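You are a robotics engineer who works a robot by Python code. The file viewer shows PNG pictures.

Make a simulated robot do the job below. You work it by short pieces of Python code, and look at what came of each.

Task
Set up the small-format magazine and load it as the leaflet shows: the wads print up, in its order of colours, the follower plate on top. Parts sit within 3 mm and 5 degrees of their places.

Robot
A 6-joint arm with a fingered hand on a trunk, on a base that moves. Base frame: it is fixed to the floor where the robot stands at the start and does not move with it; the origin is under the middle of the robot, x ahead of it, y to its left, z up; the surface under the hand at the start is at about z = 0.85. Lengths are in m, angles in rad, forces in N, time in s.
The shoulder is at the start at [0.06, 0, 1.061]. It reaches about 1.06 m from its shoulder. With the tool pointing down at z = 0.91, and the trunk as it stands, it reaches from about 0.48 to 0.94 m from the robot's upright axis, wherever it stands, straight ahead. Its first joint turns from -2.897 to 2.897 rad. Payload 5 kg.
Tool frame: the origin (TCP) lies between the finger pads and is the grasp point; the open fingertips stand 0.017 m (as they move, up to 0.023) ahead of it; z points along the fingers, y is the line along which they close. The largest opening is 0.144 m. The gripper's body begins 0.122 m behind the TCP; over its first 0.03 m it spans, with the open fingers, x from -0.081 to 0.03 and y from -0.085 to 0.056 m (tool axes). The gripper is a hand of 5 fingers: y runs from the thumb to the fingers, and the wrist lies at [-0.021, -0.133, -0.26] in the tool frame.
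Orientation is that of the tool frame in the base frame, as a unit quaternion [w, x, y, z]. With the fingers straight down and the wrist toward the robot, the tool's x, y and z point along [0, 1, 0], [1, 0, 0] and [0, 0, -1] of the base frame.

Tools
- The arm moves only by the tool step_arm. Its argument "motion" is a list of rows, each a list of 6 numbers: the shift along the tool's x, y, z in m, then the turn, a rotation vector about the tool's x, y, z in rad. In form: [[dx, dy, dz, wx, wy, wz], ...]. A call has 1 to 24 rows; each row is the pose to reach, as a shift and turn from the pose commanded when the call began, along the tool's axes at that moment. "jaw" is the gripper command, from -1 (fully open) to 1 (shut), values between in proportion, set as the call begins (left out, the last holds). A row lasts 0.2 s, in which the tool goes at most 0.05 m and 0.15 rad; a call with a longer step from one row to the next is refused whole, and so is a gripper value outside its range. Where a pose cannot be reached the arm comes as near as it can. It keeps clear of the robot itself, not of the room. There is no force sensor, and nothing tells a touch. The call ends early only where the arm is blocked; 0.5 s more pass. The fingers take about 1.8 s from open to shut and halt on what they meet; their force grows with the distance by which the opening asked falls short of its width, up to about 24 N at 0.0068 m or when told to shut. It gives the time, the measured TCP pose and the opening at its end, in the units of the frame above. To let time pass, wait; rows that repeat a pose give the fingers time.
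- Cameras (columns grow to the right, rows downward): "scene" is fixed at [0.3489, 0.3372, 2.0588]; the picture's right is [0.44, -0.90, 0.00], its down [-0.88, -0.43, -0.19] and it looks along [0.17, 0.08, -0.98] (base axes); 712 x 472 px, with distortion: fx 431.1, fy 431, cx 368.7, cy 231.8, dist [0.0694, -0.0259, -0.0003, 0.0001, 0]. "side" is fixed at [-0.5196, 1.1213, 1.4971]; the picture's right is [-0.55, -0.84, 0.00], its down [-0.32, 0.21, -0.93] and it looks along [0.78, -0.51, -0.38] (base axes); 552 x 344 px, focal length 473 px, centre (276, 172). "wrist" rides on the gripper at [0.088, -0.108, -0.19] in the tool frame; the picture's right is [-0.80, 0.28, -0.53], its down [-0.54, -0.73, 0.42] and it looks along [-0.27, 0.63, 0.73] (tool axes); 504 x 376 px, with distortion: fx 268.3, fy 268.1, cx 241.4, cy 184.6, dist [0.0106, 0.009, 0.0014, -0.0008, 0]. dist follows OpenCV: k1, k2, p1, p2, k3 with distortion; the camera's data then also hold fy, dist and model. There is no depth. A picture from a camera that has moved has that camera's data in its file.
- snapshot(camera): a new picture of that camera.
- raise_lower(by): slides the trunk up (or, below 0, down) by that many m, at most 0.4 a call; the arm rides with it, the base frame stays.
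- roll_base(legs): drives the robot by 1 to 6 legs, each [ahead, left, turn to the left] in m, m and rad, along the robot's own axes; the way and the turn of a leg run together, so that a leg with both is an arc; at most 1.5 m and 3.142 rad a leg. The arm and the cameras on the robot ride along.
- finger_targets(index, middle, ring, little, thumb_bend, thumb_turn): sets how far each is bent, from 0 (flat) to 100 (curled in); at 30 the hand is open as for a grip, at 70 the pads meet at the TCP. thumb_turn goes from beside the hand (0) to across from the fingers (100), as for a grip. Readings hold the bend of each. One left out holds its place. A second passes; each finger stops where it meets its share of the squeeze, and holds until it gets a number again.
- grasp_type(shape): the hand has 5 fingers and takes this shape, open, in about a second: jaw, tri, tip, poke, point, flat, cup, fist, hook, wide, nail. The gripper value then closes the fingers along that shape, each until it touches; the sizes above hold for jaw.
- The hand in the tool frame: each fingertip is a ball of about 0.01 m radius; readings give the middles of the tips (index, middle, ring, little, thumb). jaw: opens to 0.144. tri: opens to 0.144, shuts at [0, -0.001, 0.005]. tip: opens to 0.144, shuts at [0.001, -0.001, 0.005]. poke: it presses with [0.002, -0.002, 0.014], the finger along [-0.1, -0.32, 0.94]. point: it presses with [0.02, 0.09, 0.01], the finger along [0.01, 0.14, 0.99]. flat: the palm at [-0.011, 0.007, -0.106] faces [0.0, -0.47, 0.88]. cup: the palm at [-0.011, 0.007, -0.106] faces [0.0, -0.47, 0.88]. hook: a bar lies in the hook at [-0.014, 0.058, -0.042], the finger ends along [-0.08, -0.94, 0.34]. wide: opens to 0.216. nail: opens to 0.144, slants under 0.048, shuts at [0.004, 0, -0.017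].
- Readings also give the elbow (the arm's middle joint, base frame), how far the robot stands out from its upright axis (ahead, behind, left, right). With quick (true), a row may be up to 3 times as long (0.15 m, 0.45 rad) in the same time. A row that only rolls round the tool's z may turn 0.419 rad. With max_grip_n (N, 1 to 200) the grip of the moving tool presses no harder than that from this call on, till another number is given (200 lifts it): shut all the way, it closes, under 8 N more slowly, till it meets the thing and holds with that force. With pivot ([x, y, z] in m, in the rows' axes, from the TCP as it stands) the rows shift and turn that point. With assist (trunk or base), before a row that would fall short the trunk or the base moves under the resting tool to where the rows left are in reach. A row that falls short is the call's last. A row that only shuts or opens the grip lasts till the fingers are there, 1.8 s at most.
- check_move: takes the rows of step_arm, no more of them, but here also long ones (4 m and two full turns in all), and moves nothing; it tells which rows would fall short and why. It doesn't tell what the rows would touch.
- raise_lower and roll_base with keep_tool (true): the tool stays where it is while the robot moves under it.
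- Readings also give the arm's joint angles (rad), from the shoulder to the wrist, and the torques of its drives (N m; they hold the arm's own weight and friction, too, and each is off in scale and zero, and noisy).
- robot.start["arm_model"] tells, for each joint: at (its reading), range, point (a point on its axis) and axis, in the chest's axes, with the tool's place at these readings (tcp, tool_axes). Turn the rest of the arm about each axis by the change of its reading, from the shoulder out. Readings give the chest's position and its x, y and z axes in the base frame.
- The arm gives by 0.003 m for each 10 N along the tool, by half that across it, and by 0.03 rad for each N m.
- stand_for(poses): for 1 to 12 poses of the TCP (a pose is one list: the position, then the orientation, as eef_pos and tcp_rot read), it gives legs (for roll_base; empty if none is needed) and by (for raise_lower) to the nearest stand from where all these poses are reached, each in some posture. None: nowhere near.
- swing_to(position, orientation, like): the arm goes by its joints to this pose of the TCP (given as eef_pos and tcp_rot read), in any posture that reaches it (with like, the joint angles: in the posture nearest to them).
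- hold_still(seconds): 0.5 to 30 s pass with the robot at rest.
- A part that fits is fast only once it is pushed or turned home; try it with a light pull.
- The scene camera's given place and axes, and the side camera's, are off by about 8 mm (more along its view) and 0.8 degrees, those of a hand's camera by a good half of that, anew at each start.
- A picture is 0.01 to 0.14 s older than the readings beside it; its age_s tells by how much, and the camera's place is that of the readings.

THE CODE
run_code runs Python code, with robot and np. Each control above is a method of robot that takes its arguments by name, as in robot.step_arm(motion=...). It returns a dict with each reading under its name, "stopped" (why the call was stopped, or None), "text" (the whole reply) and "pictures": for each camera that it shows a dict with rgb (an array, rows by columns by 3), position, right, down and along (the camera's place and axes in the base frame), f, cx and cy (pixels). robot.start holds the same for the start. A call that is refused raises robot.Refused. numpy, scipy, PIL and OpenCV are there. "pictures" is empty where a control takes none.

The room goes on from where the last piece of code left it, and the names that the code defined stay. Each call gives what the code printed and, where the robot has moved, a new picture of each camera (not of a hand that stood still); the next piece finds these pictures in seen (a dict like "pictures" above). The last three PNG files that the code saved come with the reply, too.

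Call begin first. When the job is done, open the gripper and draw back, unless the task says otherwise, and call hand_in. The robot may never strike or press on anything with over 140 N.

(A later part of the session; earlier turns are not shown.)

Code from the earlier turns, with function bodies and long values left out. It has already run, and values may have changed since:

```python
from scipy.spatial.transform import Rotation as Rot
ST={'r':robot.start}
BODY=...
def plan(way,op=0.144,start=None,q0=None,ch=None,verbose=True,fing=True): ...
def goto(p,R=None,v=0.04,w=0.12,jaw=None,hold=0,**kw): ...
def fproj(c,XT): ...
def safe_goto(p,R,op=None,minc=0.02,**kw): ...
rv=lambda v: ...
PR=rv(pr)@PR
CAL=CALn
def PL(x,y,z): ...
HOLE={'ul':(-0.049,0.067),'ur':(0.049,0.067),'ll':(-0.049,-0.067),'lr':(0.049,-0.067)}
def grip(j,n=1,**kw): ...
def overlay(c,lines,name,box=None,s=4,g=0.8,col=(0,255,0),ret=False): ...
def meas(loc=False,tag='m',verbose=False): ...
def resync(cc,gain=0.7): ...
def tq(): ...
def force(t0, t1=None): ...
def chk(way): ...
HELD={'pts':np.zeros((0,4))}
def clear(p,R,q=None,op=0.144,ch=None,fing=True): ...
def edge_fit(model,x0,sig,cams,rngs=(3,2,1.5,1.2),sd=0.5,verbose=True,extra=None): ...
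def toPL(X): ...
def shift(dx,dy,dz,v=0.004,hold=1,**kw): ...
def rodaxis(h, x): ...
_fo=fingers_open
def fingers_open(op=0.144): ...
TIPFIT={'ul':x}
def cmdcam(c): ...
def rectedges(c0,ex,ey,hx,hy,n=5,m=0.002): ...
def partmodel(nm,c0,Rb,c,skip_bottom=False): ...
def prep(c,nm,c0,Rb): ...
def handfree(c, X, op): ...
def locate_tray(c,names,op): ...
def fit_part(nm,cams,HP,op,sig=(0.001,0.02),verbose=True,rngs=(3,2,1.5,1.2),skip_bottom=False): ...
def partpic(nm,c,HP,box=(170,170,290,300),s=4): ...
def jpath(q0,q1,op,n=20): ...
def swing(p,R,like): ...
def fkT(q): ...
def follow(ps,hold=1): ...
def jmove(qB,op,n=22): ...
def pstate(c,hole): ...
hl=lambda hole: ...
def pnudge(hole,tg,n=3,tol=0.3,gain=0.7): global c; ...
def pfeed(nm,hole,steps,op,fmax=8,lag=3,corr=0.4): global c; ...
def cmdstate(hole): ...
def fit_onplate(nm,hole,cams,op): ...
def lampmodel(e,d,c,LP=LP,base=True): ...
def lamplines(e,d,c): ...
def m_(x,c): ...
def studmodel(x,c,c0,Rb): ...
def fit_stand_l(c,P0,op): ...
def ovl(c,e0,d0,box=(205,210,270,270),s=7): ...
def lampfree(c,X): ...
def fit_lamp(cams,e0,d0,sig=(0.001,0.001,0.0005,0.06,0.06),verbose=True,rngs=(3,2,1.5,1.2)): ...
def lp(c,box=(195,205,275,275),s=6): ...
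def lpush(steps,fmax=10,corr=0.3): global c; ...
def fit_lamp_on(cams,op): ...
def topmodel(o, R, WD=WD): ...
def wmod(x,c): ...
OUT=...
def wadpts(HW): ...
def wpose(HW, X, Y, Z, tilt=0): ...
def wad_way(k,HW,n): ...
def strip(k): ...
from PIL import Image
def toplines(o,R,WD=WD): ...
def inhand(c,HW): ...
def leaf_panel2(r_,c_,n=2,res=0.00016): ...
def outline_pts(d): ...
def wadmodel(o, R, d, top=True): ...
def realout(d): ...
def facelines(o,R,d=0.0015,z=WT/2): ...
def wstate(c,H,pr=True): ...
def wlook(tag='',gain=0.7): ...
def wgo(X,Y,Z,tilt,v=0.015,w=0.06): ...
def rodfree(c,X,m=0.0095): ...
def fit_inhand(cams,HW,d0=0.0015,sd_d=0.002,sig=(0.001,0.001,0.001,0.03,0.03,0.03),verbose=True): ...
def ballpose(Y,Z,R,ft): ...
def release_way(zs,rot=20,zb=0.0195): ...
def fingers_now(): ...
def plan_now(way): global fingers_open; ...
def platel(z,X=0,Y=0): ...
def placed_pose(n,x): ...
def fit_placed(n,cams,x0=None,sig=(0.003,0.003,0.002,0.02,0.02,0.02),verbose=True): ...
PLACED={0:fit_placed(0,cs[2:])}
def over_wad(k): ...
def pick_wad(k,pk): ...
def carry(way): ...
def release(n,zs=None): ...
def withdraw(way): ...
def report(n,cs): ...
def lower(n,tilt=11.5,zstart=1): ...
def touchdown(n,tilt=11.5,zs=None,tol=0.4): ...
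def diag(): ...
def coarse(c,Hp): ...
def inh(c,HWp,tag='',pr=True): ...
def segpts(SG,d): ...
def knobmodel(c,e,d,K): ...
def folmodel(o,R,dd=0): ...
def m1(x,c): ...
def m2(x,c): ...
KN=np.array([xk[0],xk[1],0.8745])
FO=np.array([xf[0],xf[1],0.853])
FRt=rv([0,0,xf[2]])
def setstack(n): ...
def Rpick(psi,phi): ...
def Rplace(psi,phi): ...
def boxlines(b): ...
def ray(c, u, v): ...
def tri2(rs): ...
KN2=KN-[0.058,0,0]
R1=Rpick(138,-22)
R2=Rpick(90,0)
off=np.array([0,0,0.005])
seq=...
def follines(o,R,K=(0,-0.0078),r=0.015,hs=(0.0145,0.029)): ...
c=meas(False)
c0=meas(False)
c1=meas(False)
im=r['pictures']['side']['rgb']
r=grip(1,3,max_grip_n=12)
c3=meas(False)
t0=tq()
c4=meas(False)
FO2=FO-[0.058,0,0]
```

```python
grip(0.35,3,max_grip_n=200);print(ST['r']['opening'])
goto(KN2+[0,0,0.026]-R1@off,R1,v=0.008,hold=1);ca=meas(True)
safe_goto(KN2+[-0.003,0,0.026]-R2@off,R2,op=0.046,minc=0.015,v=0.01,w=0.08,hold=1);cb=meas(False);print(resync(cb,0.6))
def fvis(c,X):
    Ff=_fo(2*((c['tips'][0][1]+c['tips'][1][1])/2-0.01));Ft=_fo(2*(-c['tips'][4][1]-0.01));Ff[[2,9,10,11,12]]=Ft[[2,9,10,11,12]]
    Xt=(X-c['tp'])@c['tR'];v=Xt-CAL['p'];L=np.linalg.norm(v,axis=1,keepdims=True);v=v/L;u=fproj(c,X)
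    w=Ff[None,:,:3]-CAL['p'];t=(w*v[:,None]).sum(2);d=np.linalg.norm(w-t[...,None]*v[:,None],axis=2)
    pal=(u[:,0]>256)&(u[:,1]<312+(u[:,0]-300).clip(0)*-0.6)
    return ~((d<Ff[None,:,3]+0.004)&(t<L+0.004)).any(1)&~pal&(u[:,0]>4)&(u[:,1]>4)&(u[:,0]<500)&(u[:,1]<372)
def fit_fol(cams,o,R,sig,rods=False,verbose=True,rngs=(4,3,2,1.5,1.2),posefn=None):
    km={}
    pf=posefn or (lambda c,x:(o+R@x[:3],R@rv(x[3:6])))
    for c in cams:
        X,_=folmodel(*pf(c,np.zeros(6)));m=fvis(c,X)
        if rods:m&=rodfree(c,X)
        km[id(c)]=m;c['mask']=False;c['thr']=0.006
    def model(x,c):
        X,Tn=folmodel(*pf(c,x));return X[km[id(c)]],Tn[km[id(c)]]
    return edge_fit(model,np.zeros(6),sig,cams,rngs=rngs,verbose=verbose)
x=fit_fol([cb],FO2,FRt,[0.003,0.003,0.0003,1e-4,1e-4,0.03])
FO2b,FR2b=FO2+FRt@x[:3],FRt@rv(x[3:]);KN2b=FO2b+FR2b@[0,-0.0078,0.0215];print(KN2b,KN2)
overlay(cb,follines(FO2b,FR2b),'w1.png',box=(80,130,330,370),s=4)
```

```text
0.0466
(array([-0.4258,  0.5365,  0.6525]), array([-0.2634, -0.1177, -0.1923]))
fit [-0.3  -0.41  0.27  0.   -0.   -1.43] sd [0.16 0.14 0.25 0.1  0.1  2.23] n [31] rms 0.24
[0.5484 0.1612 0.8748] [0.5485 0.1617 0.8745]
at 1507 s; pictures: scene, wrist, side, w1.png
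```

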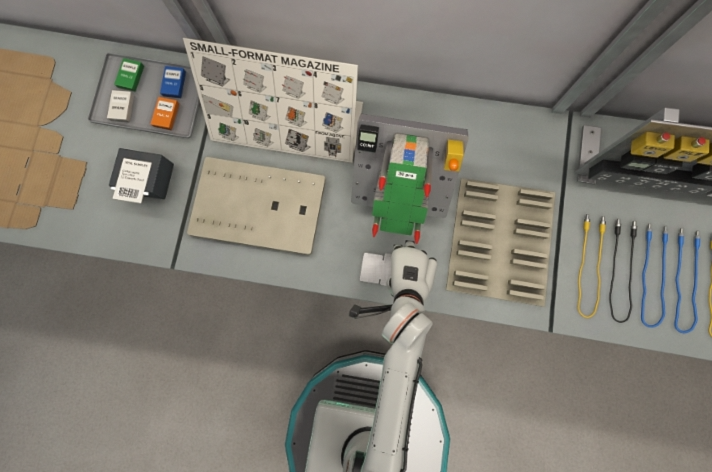

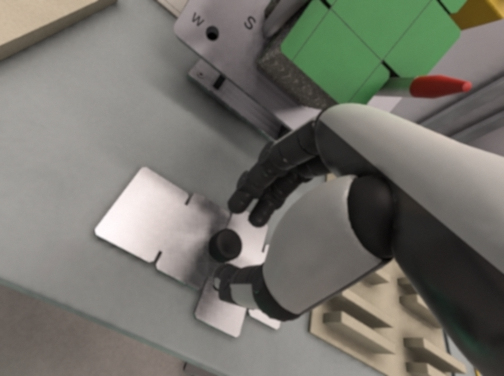

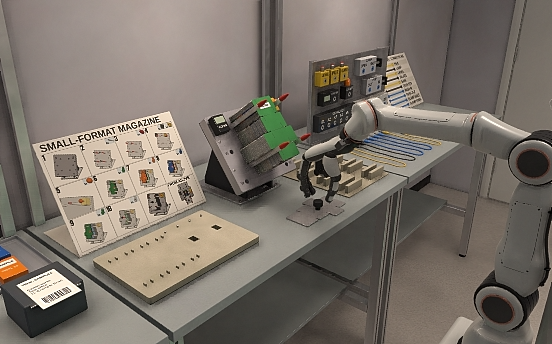

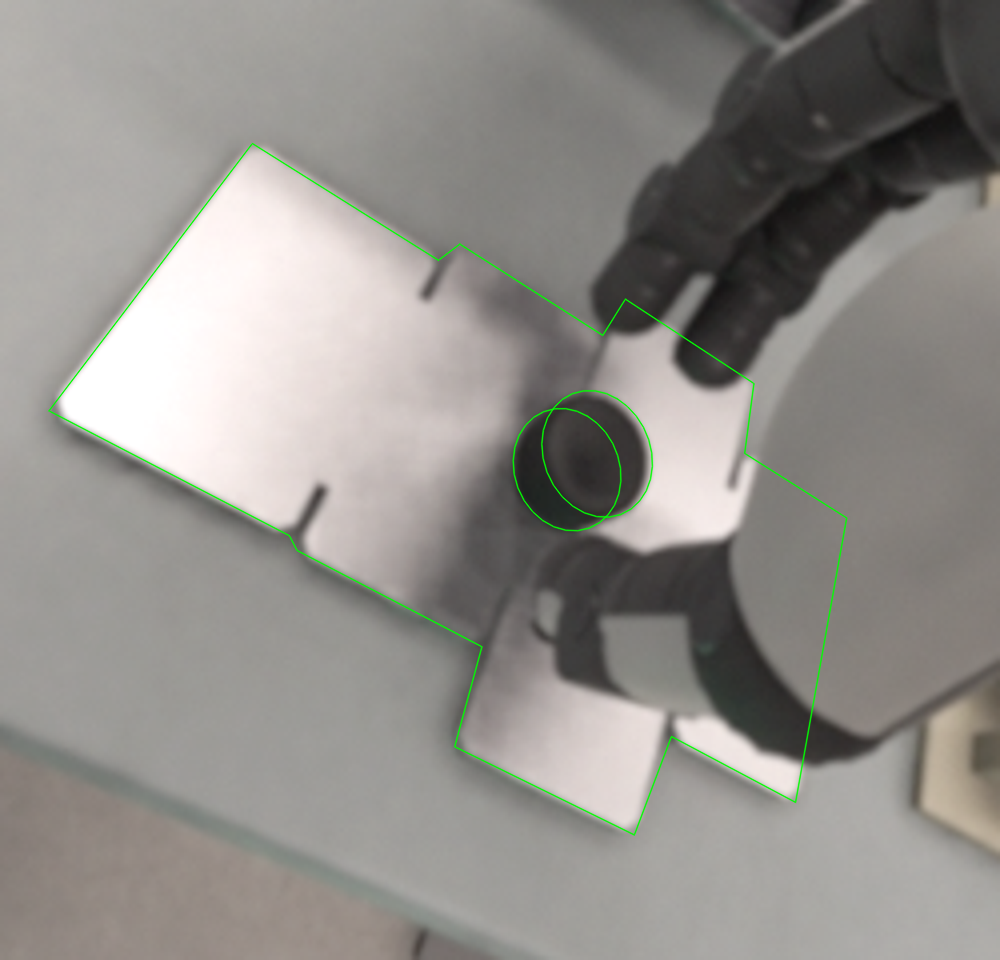

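```python
pg=np.r_[KN2b[:2],0.874]-R2@off
goto(pg+[0,0,0.01],R2,v=0.005,hold=1);c=meas(False);print(resync(c,0.4))
goto(pg,R2,v=0.004,hold=1);c0=meas(False)
grip(1,4,max_grip_n=7);r=grip(1,3,max_grip_n=15);c1=meas(False);print(r['opening'],np.array(r['fingertips'])[[0,1,4]].tolist())
HF=(c1['tR'].T@(FO2b-c1['tp']),c1['tR'].T@FR2b);print(HF)
goto(pg+[0,0,0.008],R2,v=0.003,hold=1);c2=meas(False)
goto(pg+[-0.04,0,0.022],R2,v=0.008,hold=1);c3=meas(False)
def inhf(c,H,sig=(0.001,0.001,0.0007,0.03,0.03,0.03),rods=False,pr=True):
    # rotation about the knob's head
    kn=np.array([0,-0.0078,0.0215]);pin=FS['pin']
    def Hx(x): R=H[1]@rv(x[3:6]);return pin+H[1]@x[:3]-R@kn,R
    x=fit_fol([c],None,None,sig,rods=rods,verbose=False,posefn=lambda c,x:inhand(c,Hx(x)))
    Hn=Hx(x)
    if pr:print('in hand: knob',np.round((Hn[0]+Hn[1]@kn)*1000,1),'rot',np.round(np.degrees(Rot.from_matrix(FS['R0'].T@Hn[1]).as_rotvec()),2),end=' | ')
    return Hn
FS={'pin':HF[0]+HF[1]@[0,-0.0078,0.0215],'R0':R2.T@np.eye(3)}
for c in (c1,c2,c3):HF=inhf(c,HF);print()
Image.fromarray(np.hstack([overlay(c,follines(*inhand(c,HF)),None,box=(80,140,320,376),s=4,ret=True) for c in (c1,c3)])).save('w1.png')
```

```text
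(array([-0.3206,  0.2148, -1.1228]), array([-0.1553, -0.0736,  0.226 ]))
0.0184 [[0.0132, 0.0168, 0.0065], [-0.0129, 0.019, 0.0052], [-0.0008, -0.0247, 0.0034]]
(array([ 0.0074, -0.0004,  0.0258]), array([[-0.0079,  1.    ,  0.0047],
       [ 1.    ,  0.0079,  0.0015],
       [ 0.0015,  0.0047, -1.    ]]))
in hand: knob [-0.6 -0.6  4. ] rot [-0.23 -0.15 -0.52] | 
in hand: knob [-0.6 -0.4  4. ] rot [ 0.07  0.46 -0.72] | 
in hand: knob [-0.7 -0.5  4. ] rot [ 0.08  0.5  -0.8 ] |
at 1514 s; pictures: scene, wrist, side, w1.png
```

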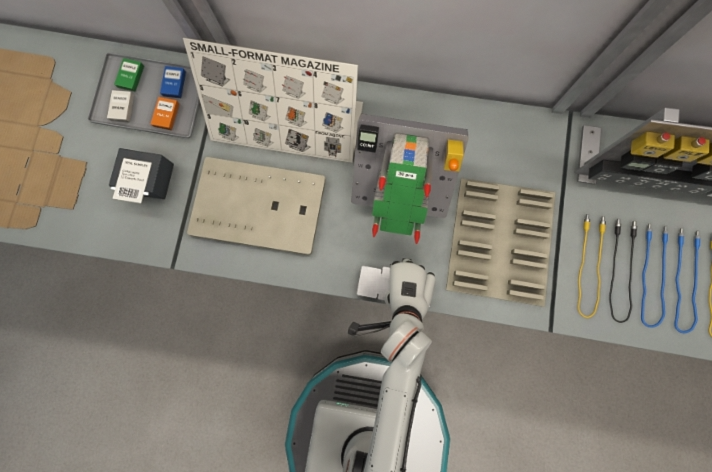

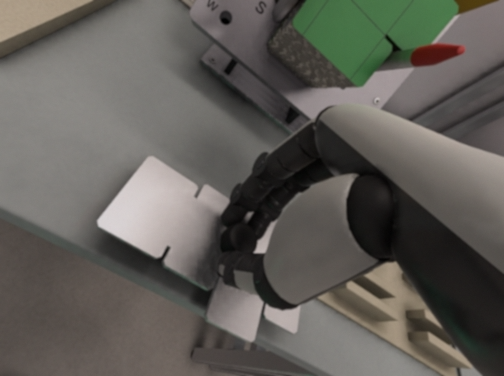

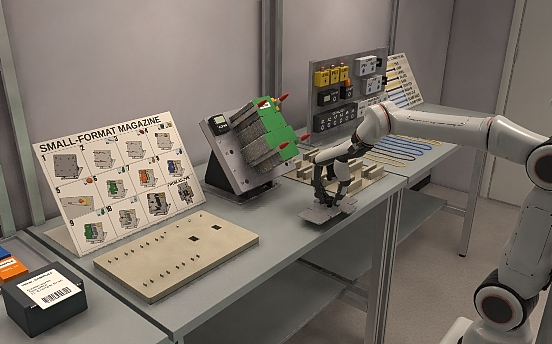

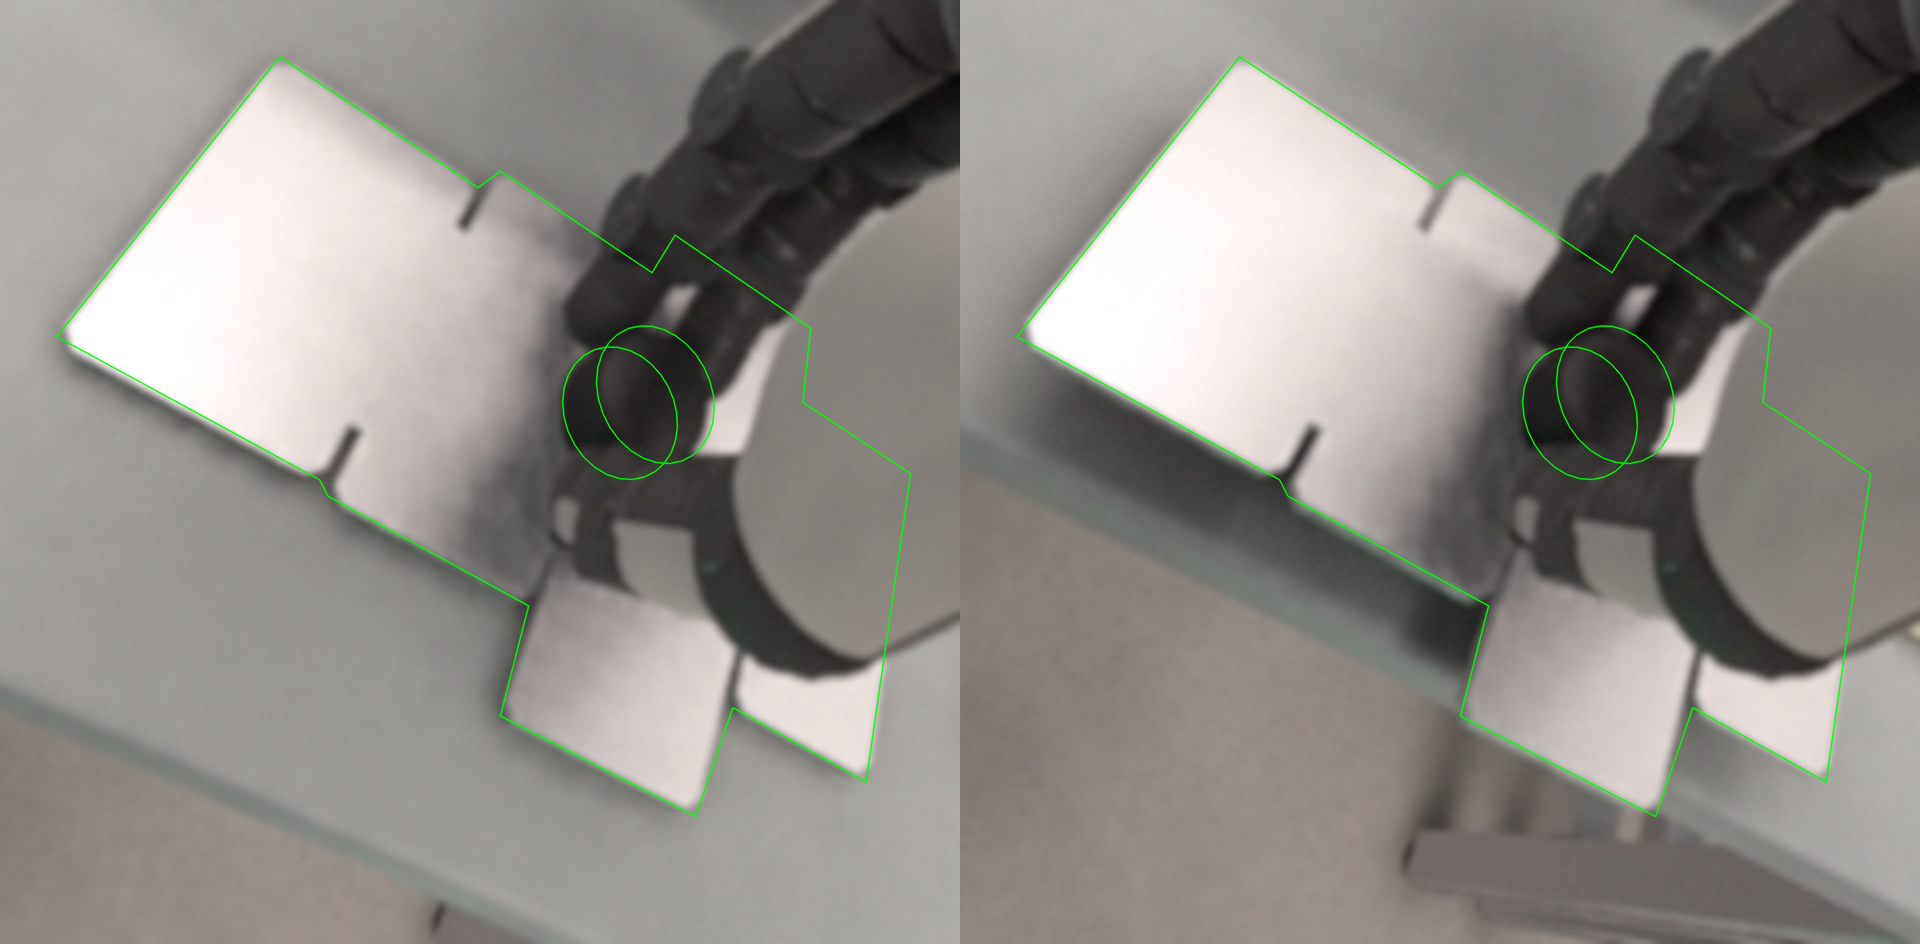

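```python
def folpts(H):
    P_=[]
    for a,b in zip(OUT[:-1],OUT[1:]):
        for t in np.linspace(0,1,max(2,int(np.linalg.norm(b-a)/0.015)),endpoint=False):
            q=a+(b-a)*t;P_.append(np.r_[H[0]+H[1]@[q[0],q[1],-0.0015],0.002])
    return np.array(P_)
HELD['pts']=folpts(HF);FS['H']=HF
def fpose(X,Y,Z,H=None):
    H=H or FS['H'];R=PR@H[1].T;return PL(X,Y,Z)-R@H[0],R   # Z: top face of the follower
way=[(np.array([0.495,0.17,1.0]),R2),(np.array([0.50,0.18,1.17]),R2),fpose(0,-0.003,0.245),fpose(0,-0.003,0.20),fpose(0,-0.003,0.125)]
plan(way,op=0.025);print(chk(way))
```

```text
ik 0.0000 dq 0.06 [ 0.03 -0.21  0.    1.62 -0.34  1.29 -0.39] {'table': (0.041, 46), 'rod_lr': (0.043, 6), 'rackbase': (0.039, 50)}
ik 0.0000 dq 0.13 [ 0.    0.07  0.    0.84 -0.62  1.93 -0.63] {'rod_lr': (0.037, 45), 'rod_ll': (0.052, 38)}
ik 0.0000 dq 0.09 [-0.44 -0.08  0.    1.32 -1.51  1.72  1.7 ] {'rod_ur': (0.059, 34), 'rod_ul': (0.05, 33)}
ik 0.0000 dq 0.03 [-0.41 -0.02  0.    1.33 -1.46  1.63  1.78] {'rod_ur': (0.016, 35), 'rod_lr': (0.015, 47), 'rod_ul': (0.016, 70), 'rod_ll': (0.015, 58)}
ik 0.0000 dq 0.03 [-0.36  0.11  0.    1.31 -1.42  1.51  1.89] {'rod_ur': (-0.001, 35), 'rod_lr': (-0.007, 47), 'rod_ul': (-0.001, 70), 'rod_ll': (-0.007, 58), 'stack': (0.001, 50), 'stackw': (0.001, 47)}
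every row is in reach
fingertips at the last pose, as now bent (base frame): [[0.597, 0.362, 1.114], [0.581, 0.356, 1.094], [0.488, 0.354, 1.136], [0.471, 0.351, 1.127], [0.576, 0.398, 1.104]]
at 1514 s; pictures: scene, wrist, side
```

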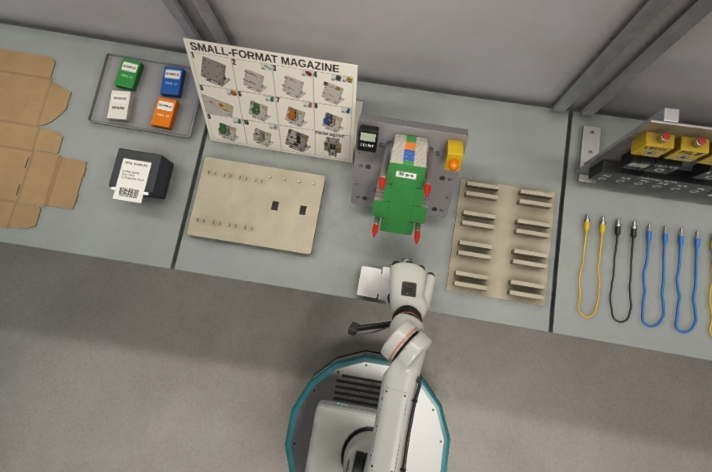

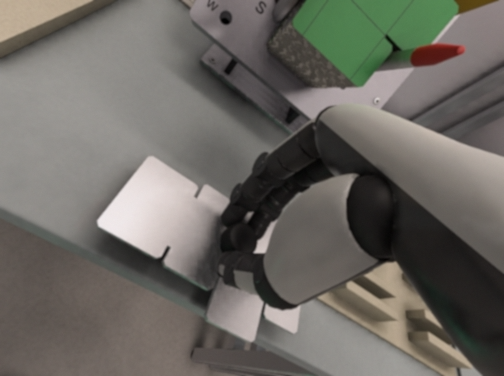

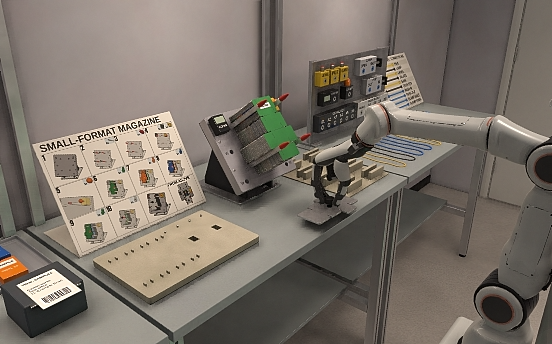

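```python
goto(*way[0],v=0.02);goto(*way[1],v=0.02,hold=1);c=meas(True,verbose=True);FS['H']=inhf(c,FS['H']);print()
goto(*way[2],v=0.015,w=0.07,hold=1)
def fstate(c,H):
    o,R=inhand(c,H);p=toPL(o)*1000;a=np.degrees(Rot.from_matrix(PR.T@R).as_rotvec());print('at',np.round(p,1),'rot',np.round(a,2));return p,a
def flook(gain=0.6,verbose=False):
    c=meas(True,verbose=verbose);FS['H']=inhf(c,FS['H'],rods=True);resync(c,gain);FS['c']=c;return c,fstate(c,FS['H'])
c,s=flook(verbose=True)
overlay(c,follines(*inhand(c,FS['H']))+facelines(*placed_pose(7,PLACED[7]),0),'w1.png',box=(20,120,330,376),s=4)
```

```text
locate n=5 dp [ 0.12 -0.57  0.18] dr [-0.   -0.02 -0.05] rms 0.11
in hand: knob [-1.  -0.2  4. ] rot [-0.07  0.6  -1.  ] | 
locate n=4 dp [-0.45  1.08 -0.57] dr [0.02 0.04 0.07] rms 0.13
in hand: knob [-1.4 -0.5  4.1] rot [-2.01  1.02 -0.88] | at [  1.3  -4.8 244.6] rot [-2.1   0.62  0.07]
at 1525 s; pictures: scene, wrist, side, w1.png
```

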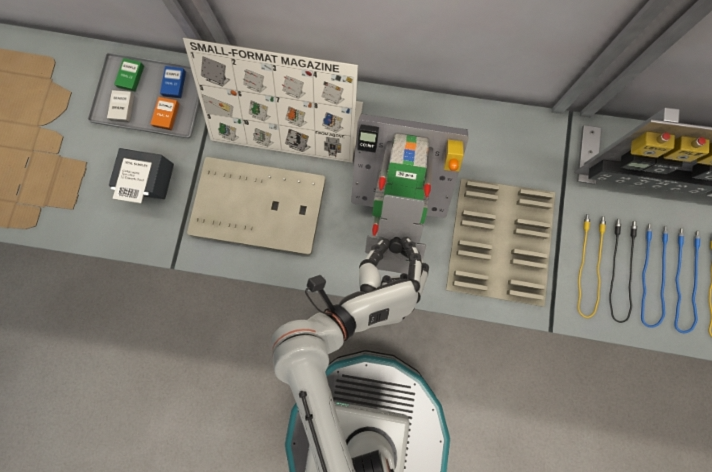

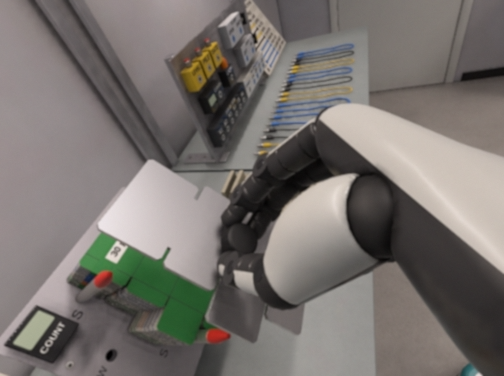

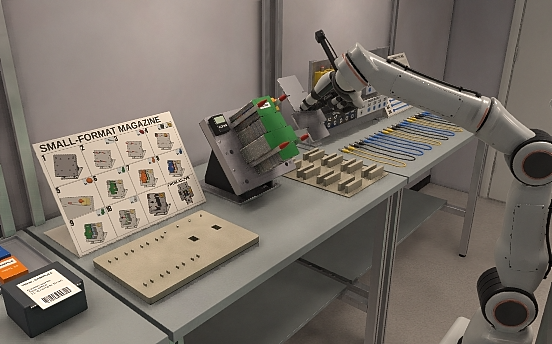

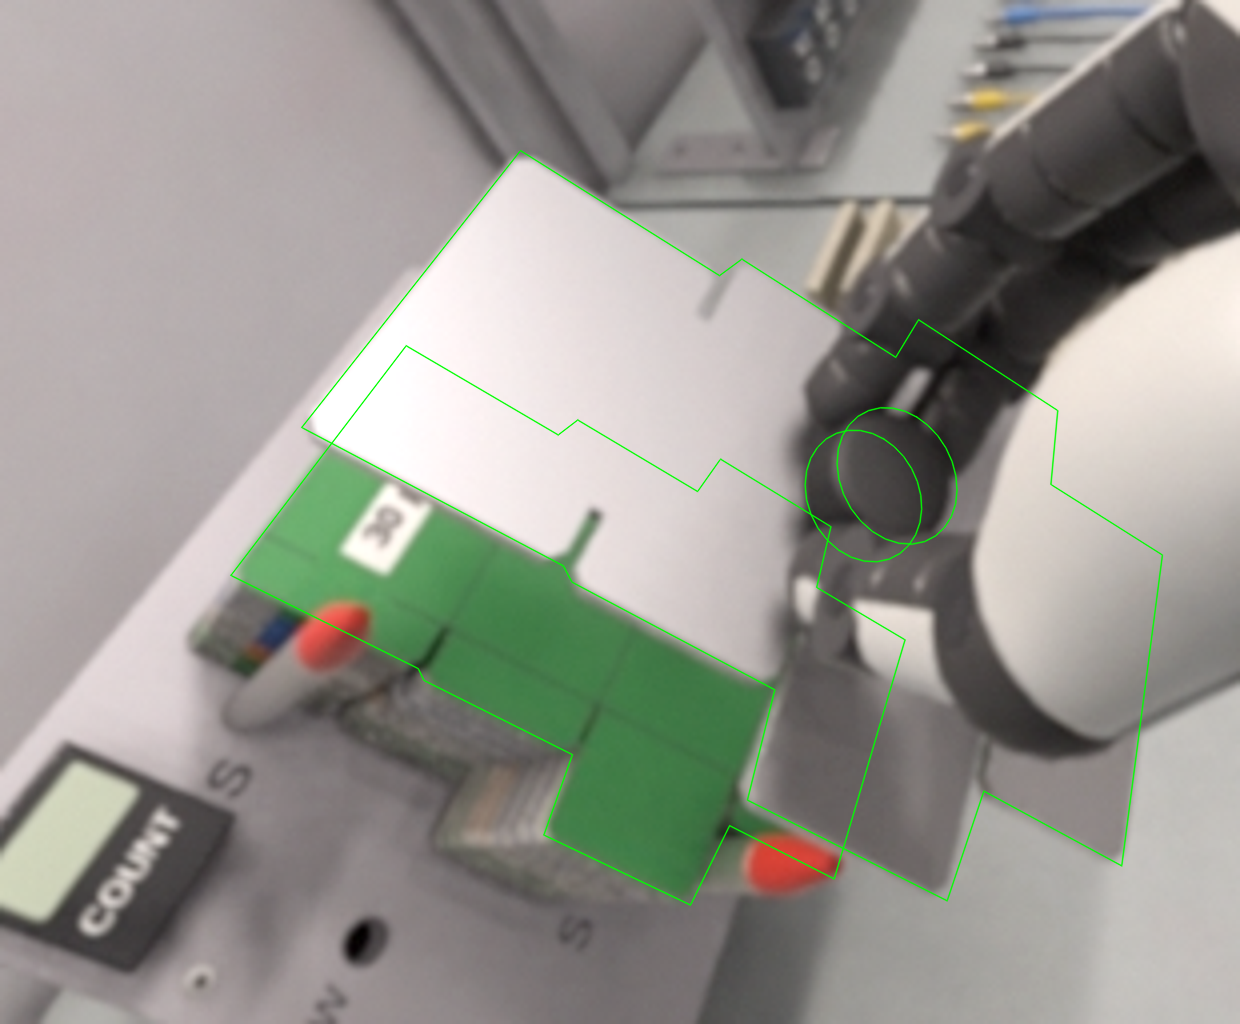

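```python
def fgo(X,Y,Z,v=0.008): return goto(*fpose(X,Y,Z),v=v,w=0.04,hold=1)
cs=[]
for Z_ in (0.205,0.186,0.17,0.155,0.14,0.131):
    for tr in range(3):
        fgo(0,-0.002,Z_);c,(p,a)=flook();cs.append(c)
        if abs(p[0])>5 or abs(p[2]-Z_*1000)>5 or np.abs(a).max()>4:raise RuntimeError('check')
        if abs(p[0])<1.3 and abs(p[1]+2)<1.8 and abs(a[2])<0.7:break
overlay(c,follines(*inhand(c,FS['H']))+facelines(*placed_pose(7,PLACED[7]),0),'w1.png',box=(20,120,330,376),s=4)
r=robot.snapshot(camera='side');im=r['pictures']['side']['rgb']
Image.fromarray(im[70:200,200:350]).resize((1050,910),Image.BICUBIC).save('w2.png')
```

```text
in hand: knob [-1.  -0.4  4.2] rot [-2.75  0.82 -1.2 ] | at [  0.8  -1.1 204.8] rot [-0.68 -0.03 -0.47]
in hand: knob [-0.8 -0.4  4.2] rot [-3.07  0.76 -1.3 ] | at [  0.5  -1.9 187.2] rot [-0.34 -0.4  -0.25]
in hand: knob [-0.8 -0.4  4.4] rot [-3.21  0.76 -1.24] | at [ -0.1  -3.2 169.5] rot [-0.14  0.09  0.06]
in hand: knob [-0.5 -1.5  4.1] rot [-3.58  0.34 -2.  ] | at [ -0.9  -2.  155.3] rot [-0.48 -0.32 -0.75]
in hand: knob [-0.2 -0.8  4.6] rot [-4.12 -0.33 -1.76] | at [  1.2  -1.1 153.9] rot [-0.65 -0.89  0.18]
in hand: knob [-0.3 -1.7  3.7] rot [-4.14  0.06 -2.16] | at [ -0.2  -2.2 141.1] rot [ 0.04  0.16 -0.3 ]
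in hand: knob [-0.3 -1.5  3.5] rot [-3.85  0.37 -1.96] | at [ -0.1  -2.1 130.9] rot [ 0.32  0.53 -0.14]
at 1532 s; pictures: scene, wrist, side, w1.png, w2.png
```

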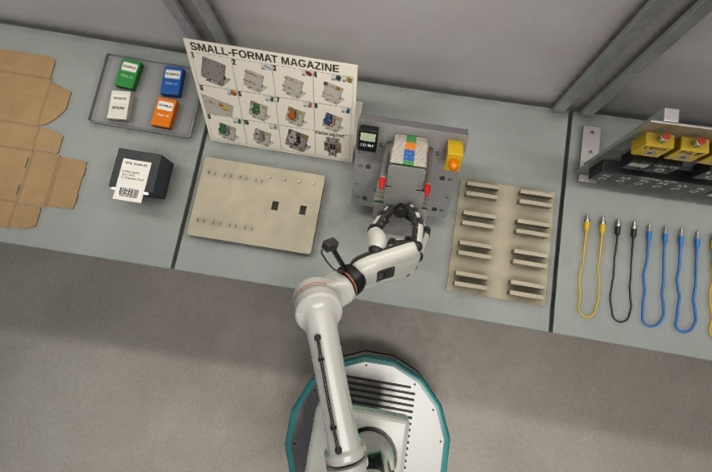

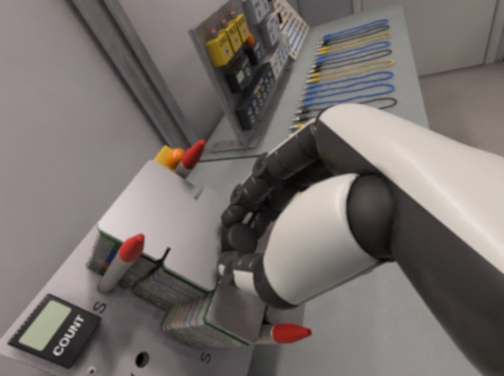

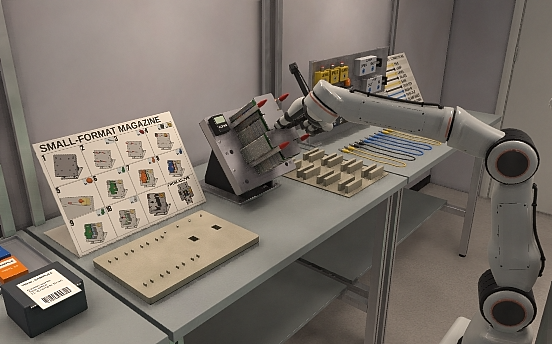

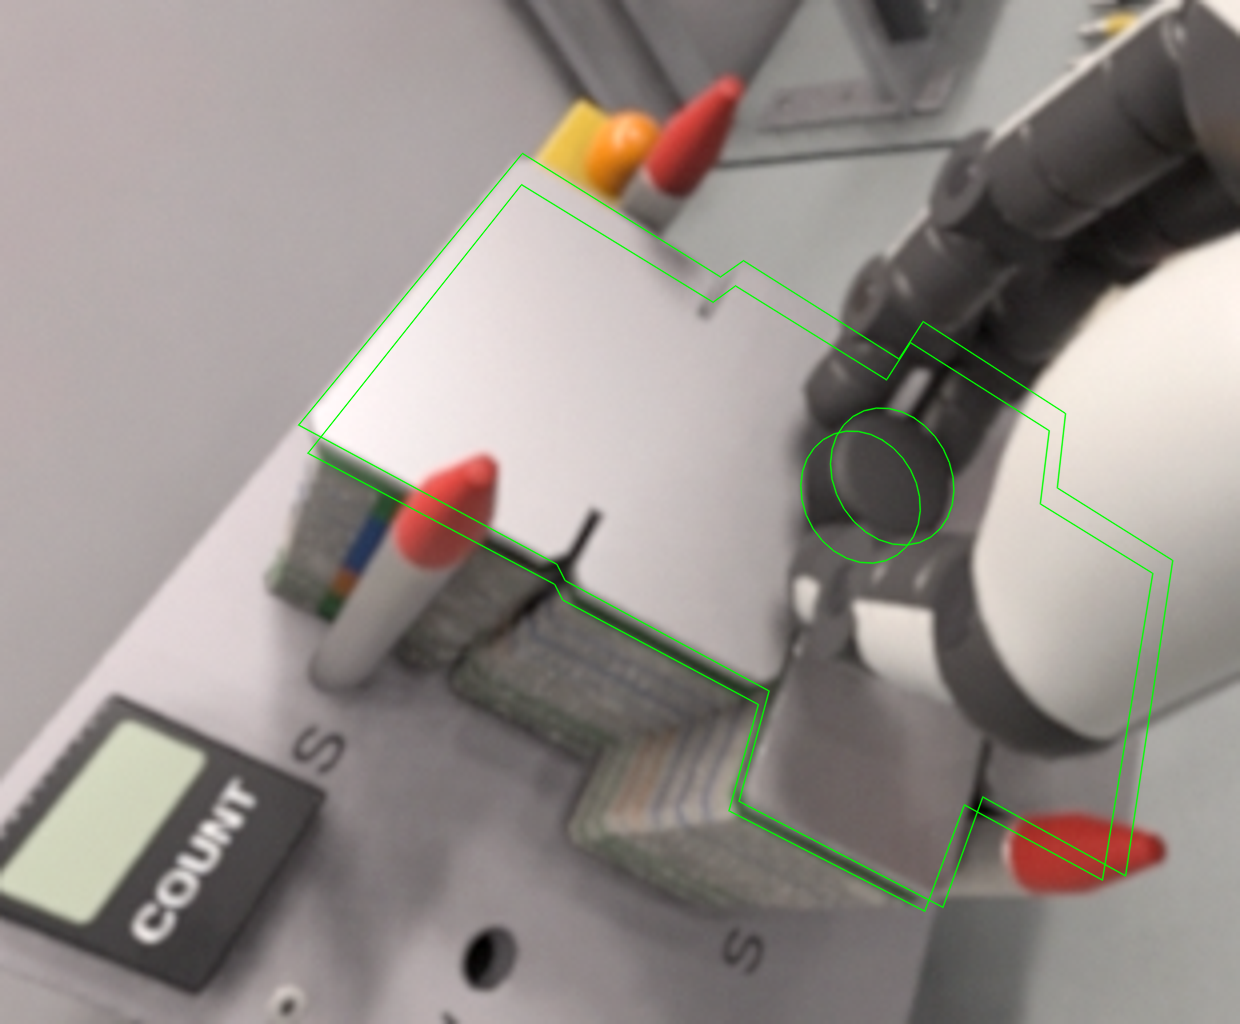

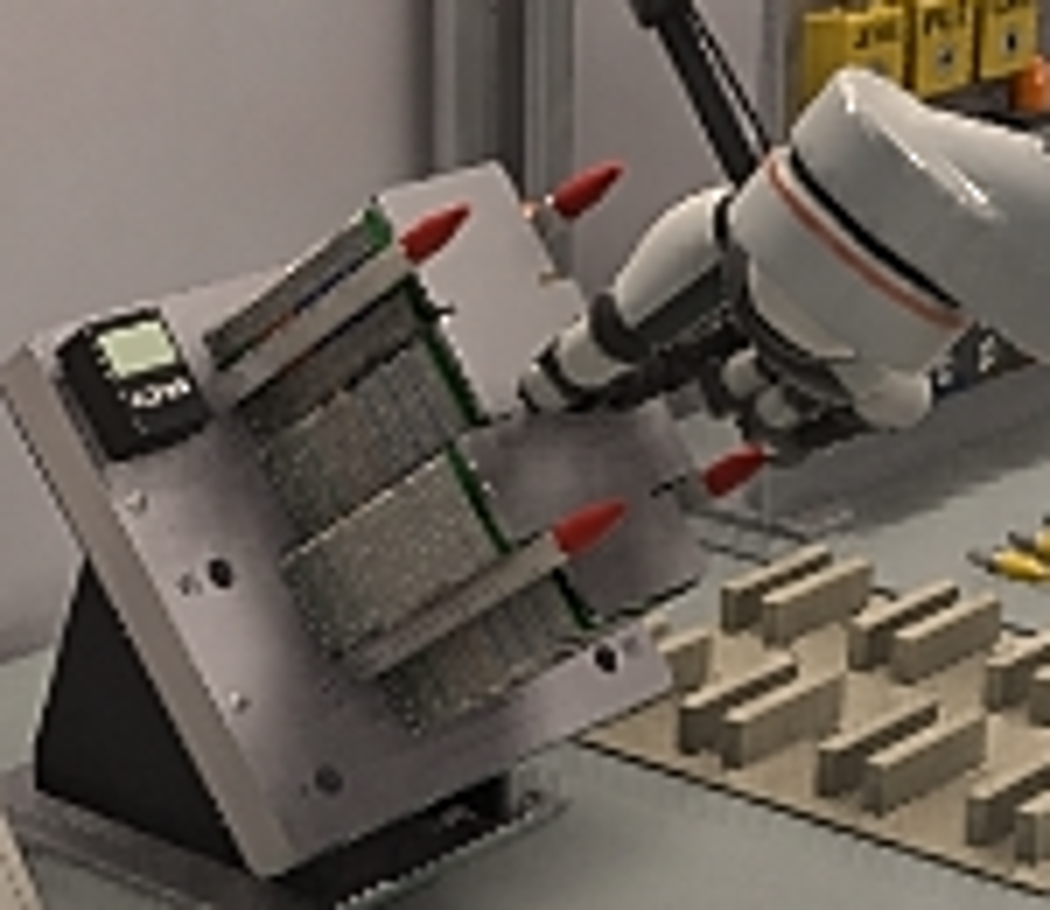

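```python
def tipclear(p,R,op):
    Sx=np.vstack([BODY,fingers_open(op)]);X=Sx[:,:3]@R.T+p;out={}
    for h in HOLE:
        e,d=rodaxis(h,TIPFIT[h][:3]);ts=np.linspace(0.15,0.21,25);S=e+d*ts[:,None];rr=np.interp(ts,[0.175,0.19,0.21],[0.0067,0.0067,0.0023])
        D=np.linalg.norm(X[:,None]-S[None],axis=2)-Sx[:,3:4]-rr[None];out[h]=(round(float(D.min())*1000,1),int(D.min(1).argmin()))
    return out
p_,R_=fpose(0,-0.004,0.122);print(tipclear(p_,R_,0.024),tipclear(p_,R_,0.04));print(ST['r']['fingertips'])
t0=tq()
for Z_ in (0.127,0.124):
    for tr in range(3):
        fgo(0,-0.003,Z_,v=0.003);c,(p,a)=flook(gain=0.5);print('   F',np.round(force(t0)@PR,1))
        if abs(p[0])<0.5 and abs(a[2])<0.5:break
```

```text
{'ul': (58.1, 20), 'ur': (44.8, 14), 'll': (39.4, 20), 'lr': (15.4, 24)} {'ul': (57.5, 20), 'ur': (43.7, 14), 'll': (38.1, 20), 'lr': (15.4, 24)}
[[0.0128, 0.016, 0.0055], [-0.0121, 0.0185, 0.0055], [-0.0345, -0.006, -0.092], [-0.0518, -0.0082, -0.0996], [0.0001, -0.0239, 0.0041]]
in hand: knob [-0.4 -1.2  3.8] rot [-3.71  0.44 -1.78] | at [  0.   -3.1 126.9] rot [0.4  0.29 0.47]
   F [-1.1  1.4 -1.3]
in hand: knob [-0.8 -1.1  3.9] rot [-3.86  0.03 -1.72] | at [  0.7  -3.3 124.6] rot [-0.53 -0.31 -0.08]
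   F [-0.5  0.   0.9]
in hand: knob [-0.6 -0.6  4.2] rot [-4.42 -0.2  -1.72] | at [  0.2  -3.  124. ] rot [-0.51 -0.24  0.14]
   F [-0.2  0.6  0.4]
at 1534 s; pictures: scene, wrist, side
```

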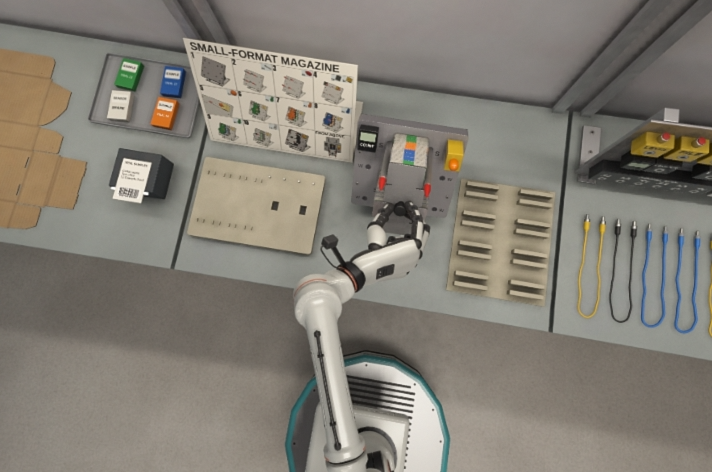

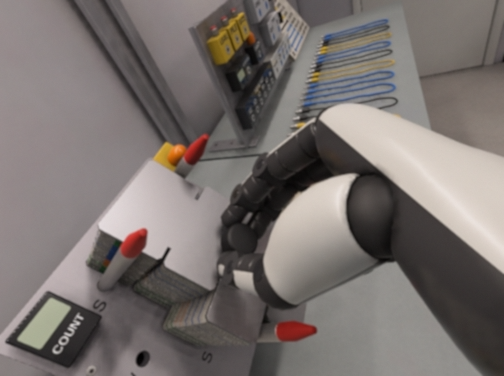

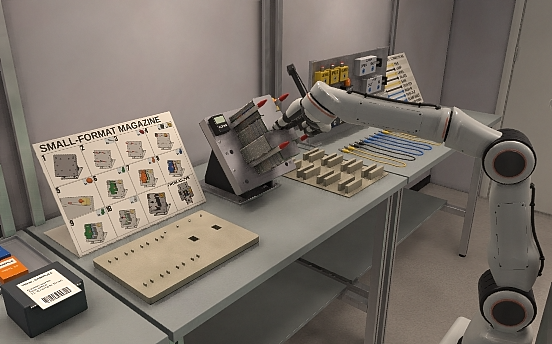

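```python
for i in range(5):
    shift(0,-0.2,-1.2,v=0.002);c,(p,a)=flook(gain=0);F_=force(t0)@PR;print('   F',np.round(F_,1))
    if F_[2]>7:break
overlay(c,follines(*inhand(c,FS['H'])),'w1.png',box=(20,120,330,376),s=4)
```

```text
in hand: knob [-0.4 -0.5  4.1] rot [-4.8  -0.47 -1.55] | at [  0.4  -3.  124.2] rot [-0.9  -0.53  0.29]
   F [-0.8  1.4  0.6]
in hand: knob [-0.6 -0.5  4. ] rot [-4.63 -0.21 -1.51] | at [  0.4  -3.1 123.8] rot [-0.63 -0.22  0.32]
   F [-1.7  0.4  7.9]
at 1535 s; pictures: scene, wrist, side, w1.png
```

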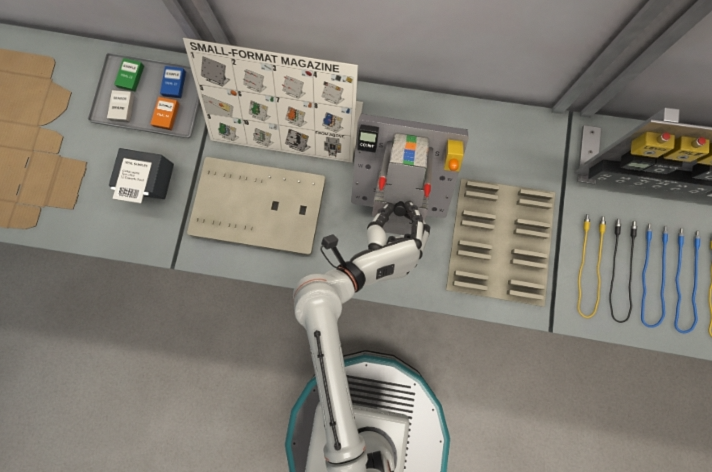

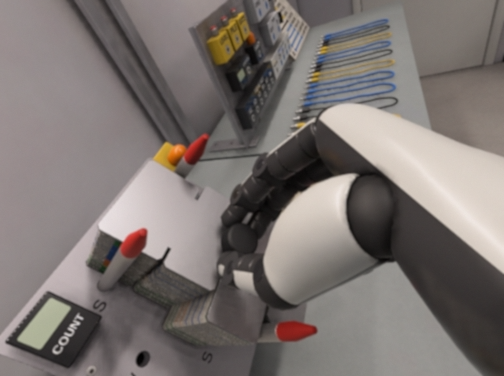

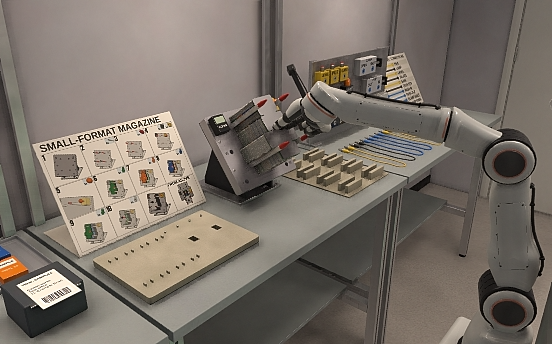

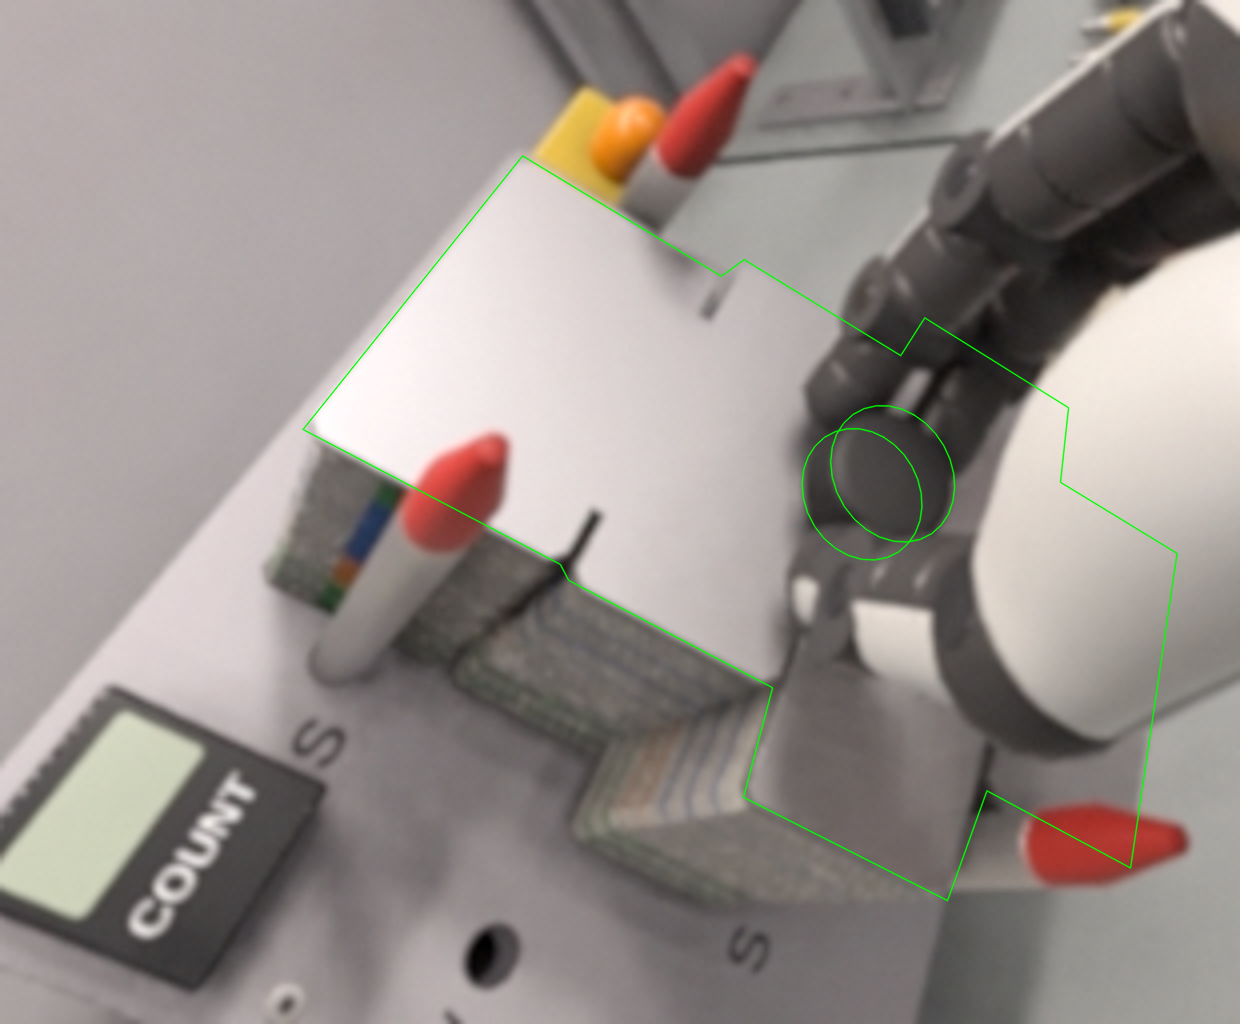

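```python
shift(0,0,1.0,v=0.002);print(force(t0)@PR)
grip(0.38,4);print(ST['r']['opening'],ST['r']['fingertips'])
HELD['pts']=np.zeros((0,4))
ca=meas(True)
shift(0,0,30,v=0.006);cb=meas(True)
shift(0,10,50,v=0.015);cc=meas(True)
grip(0.3,1,max_grip_n=200)
o0=PL(0,-0.005,0.1235)
x=fit_fol([ca,cb,cc],o0,PR,[0.003,0.003,0.002,0.02,0.02,0.02],rods=True)
FOL=(o0+PR@x[:3],PR@rv(x[3:]));print(toPL(FOL[0])*1000,np.degrees(x[3:]))
Image.fromarray(np.hstack([overlay(c,follines(*FOL),None,box=(40,130,330,376),s=3.4,ret=True) for c in (cb,cc)])).save('w1.png')
r=robot.snapshot(camera='side');im=r['pictures']['side']['rgb']
Image.fromarray(im[70:200,190:340]).resize((1050,910),Image.BICUBIC).save('w2.png')
```

```text
[0.1969 1.5311 3.693 ]
0.0453 [[0.0133, 0.032, 0.0052], [-0.0116, 0.0318, 0.0056], [-0.0356, -0.01, -0.0781], [-0.0521, -0.0117, -0.0881], [0.0003, -0.034, 0.0039]]
fit [-0.17 -0.01 -0.05 -1.52 -0.89 -3.33] sd [0.15 0.1  0.31 5.99 4.23 2.26] n [23, 28, 36] rms 0.26
[ -0.1656  -5.0134 123.4533] [-0.0868 -0.0512 -0.1909]
at 1542 s; pictures: scene, wrist, side, w1.png, w2.png
```

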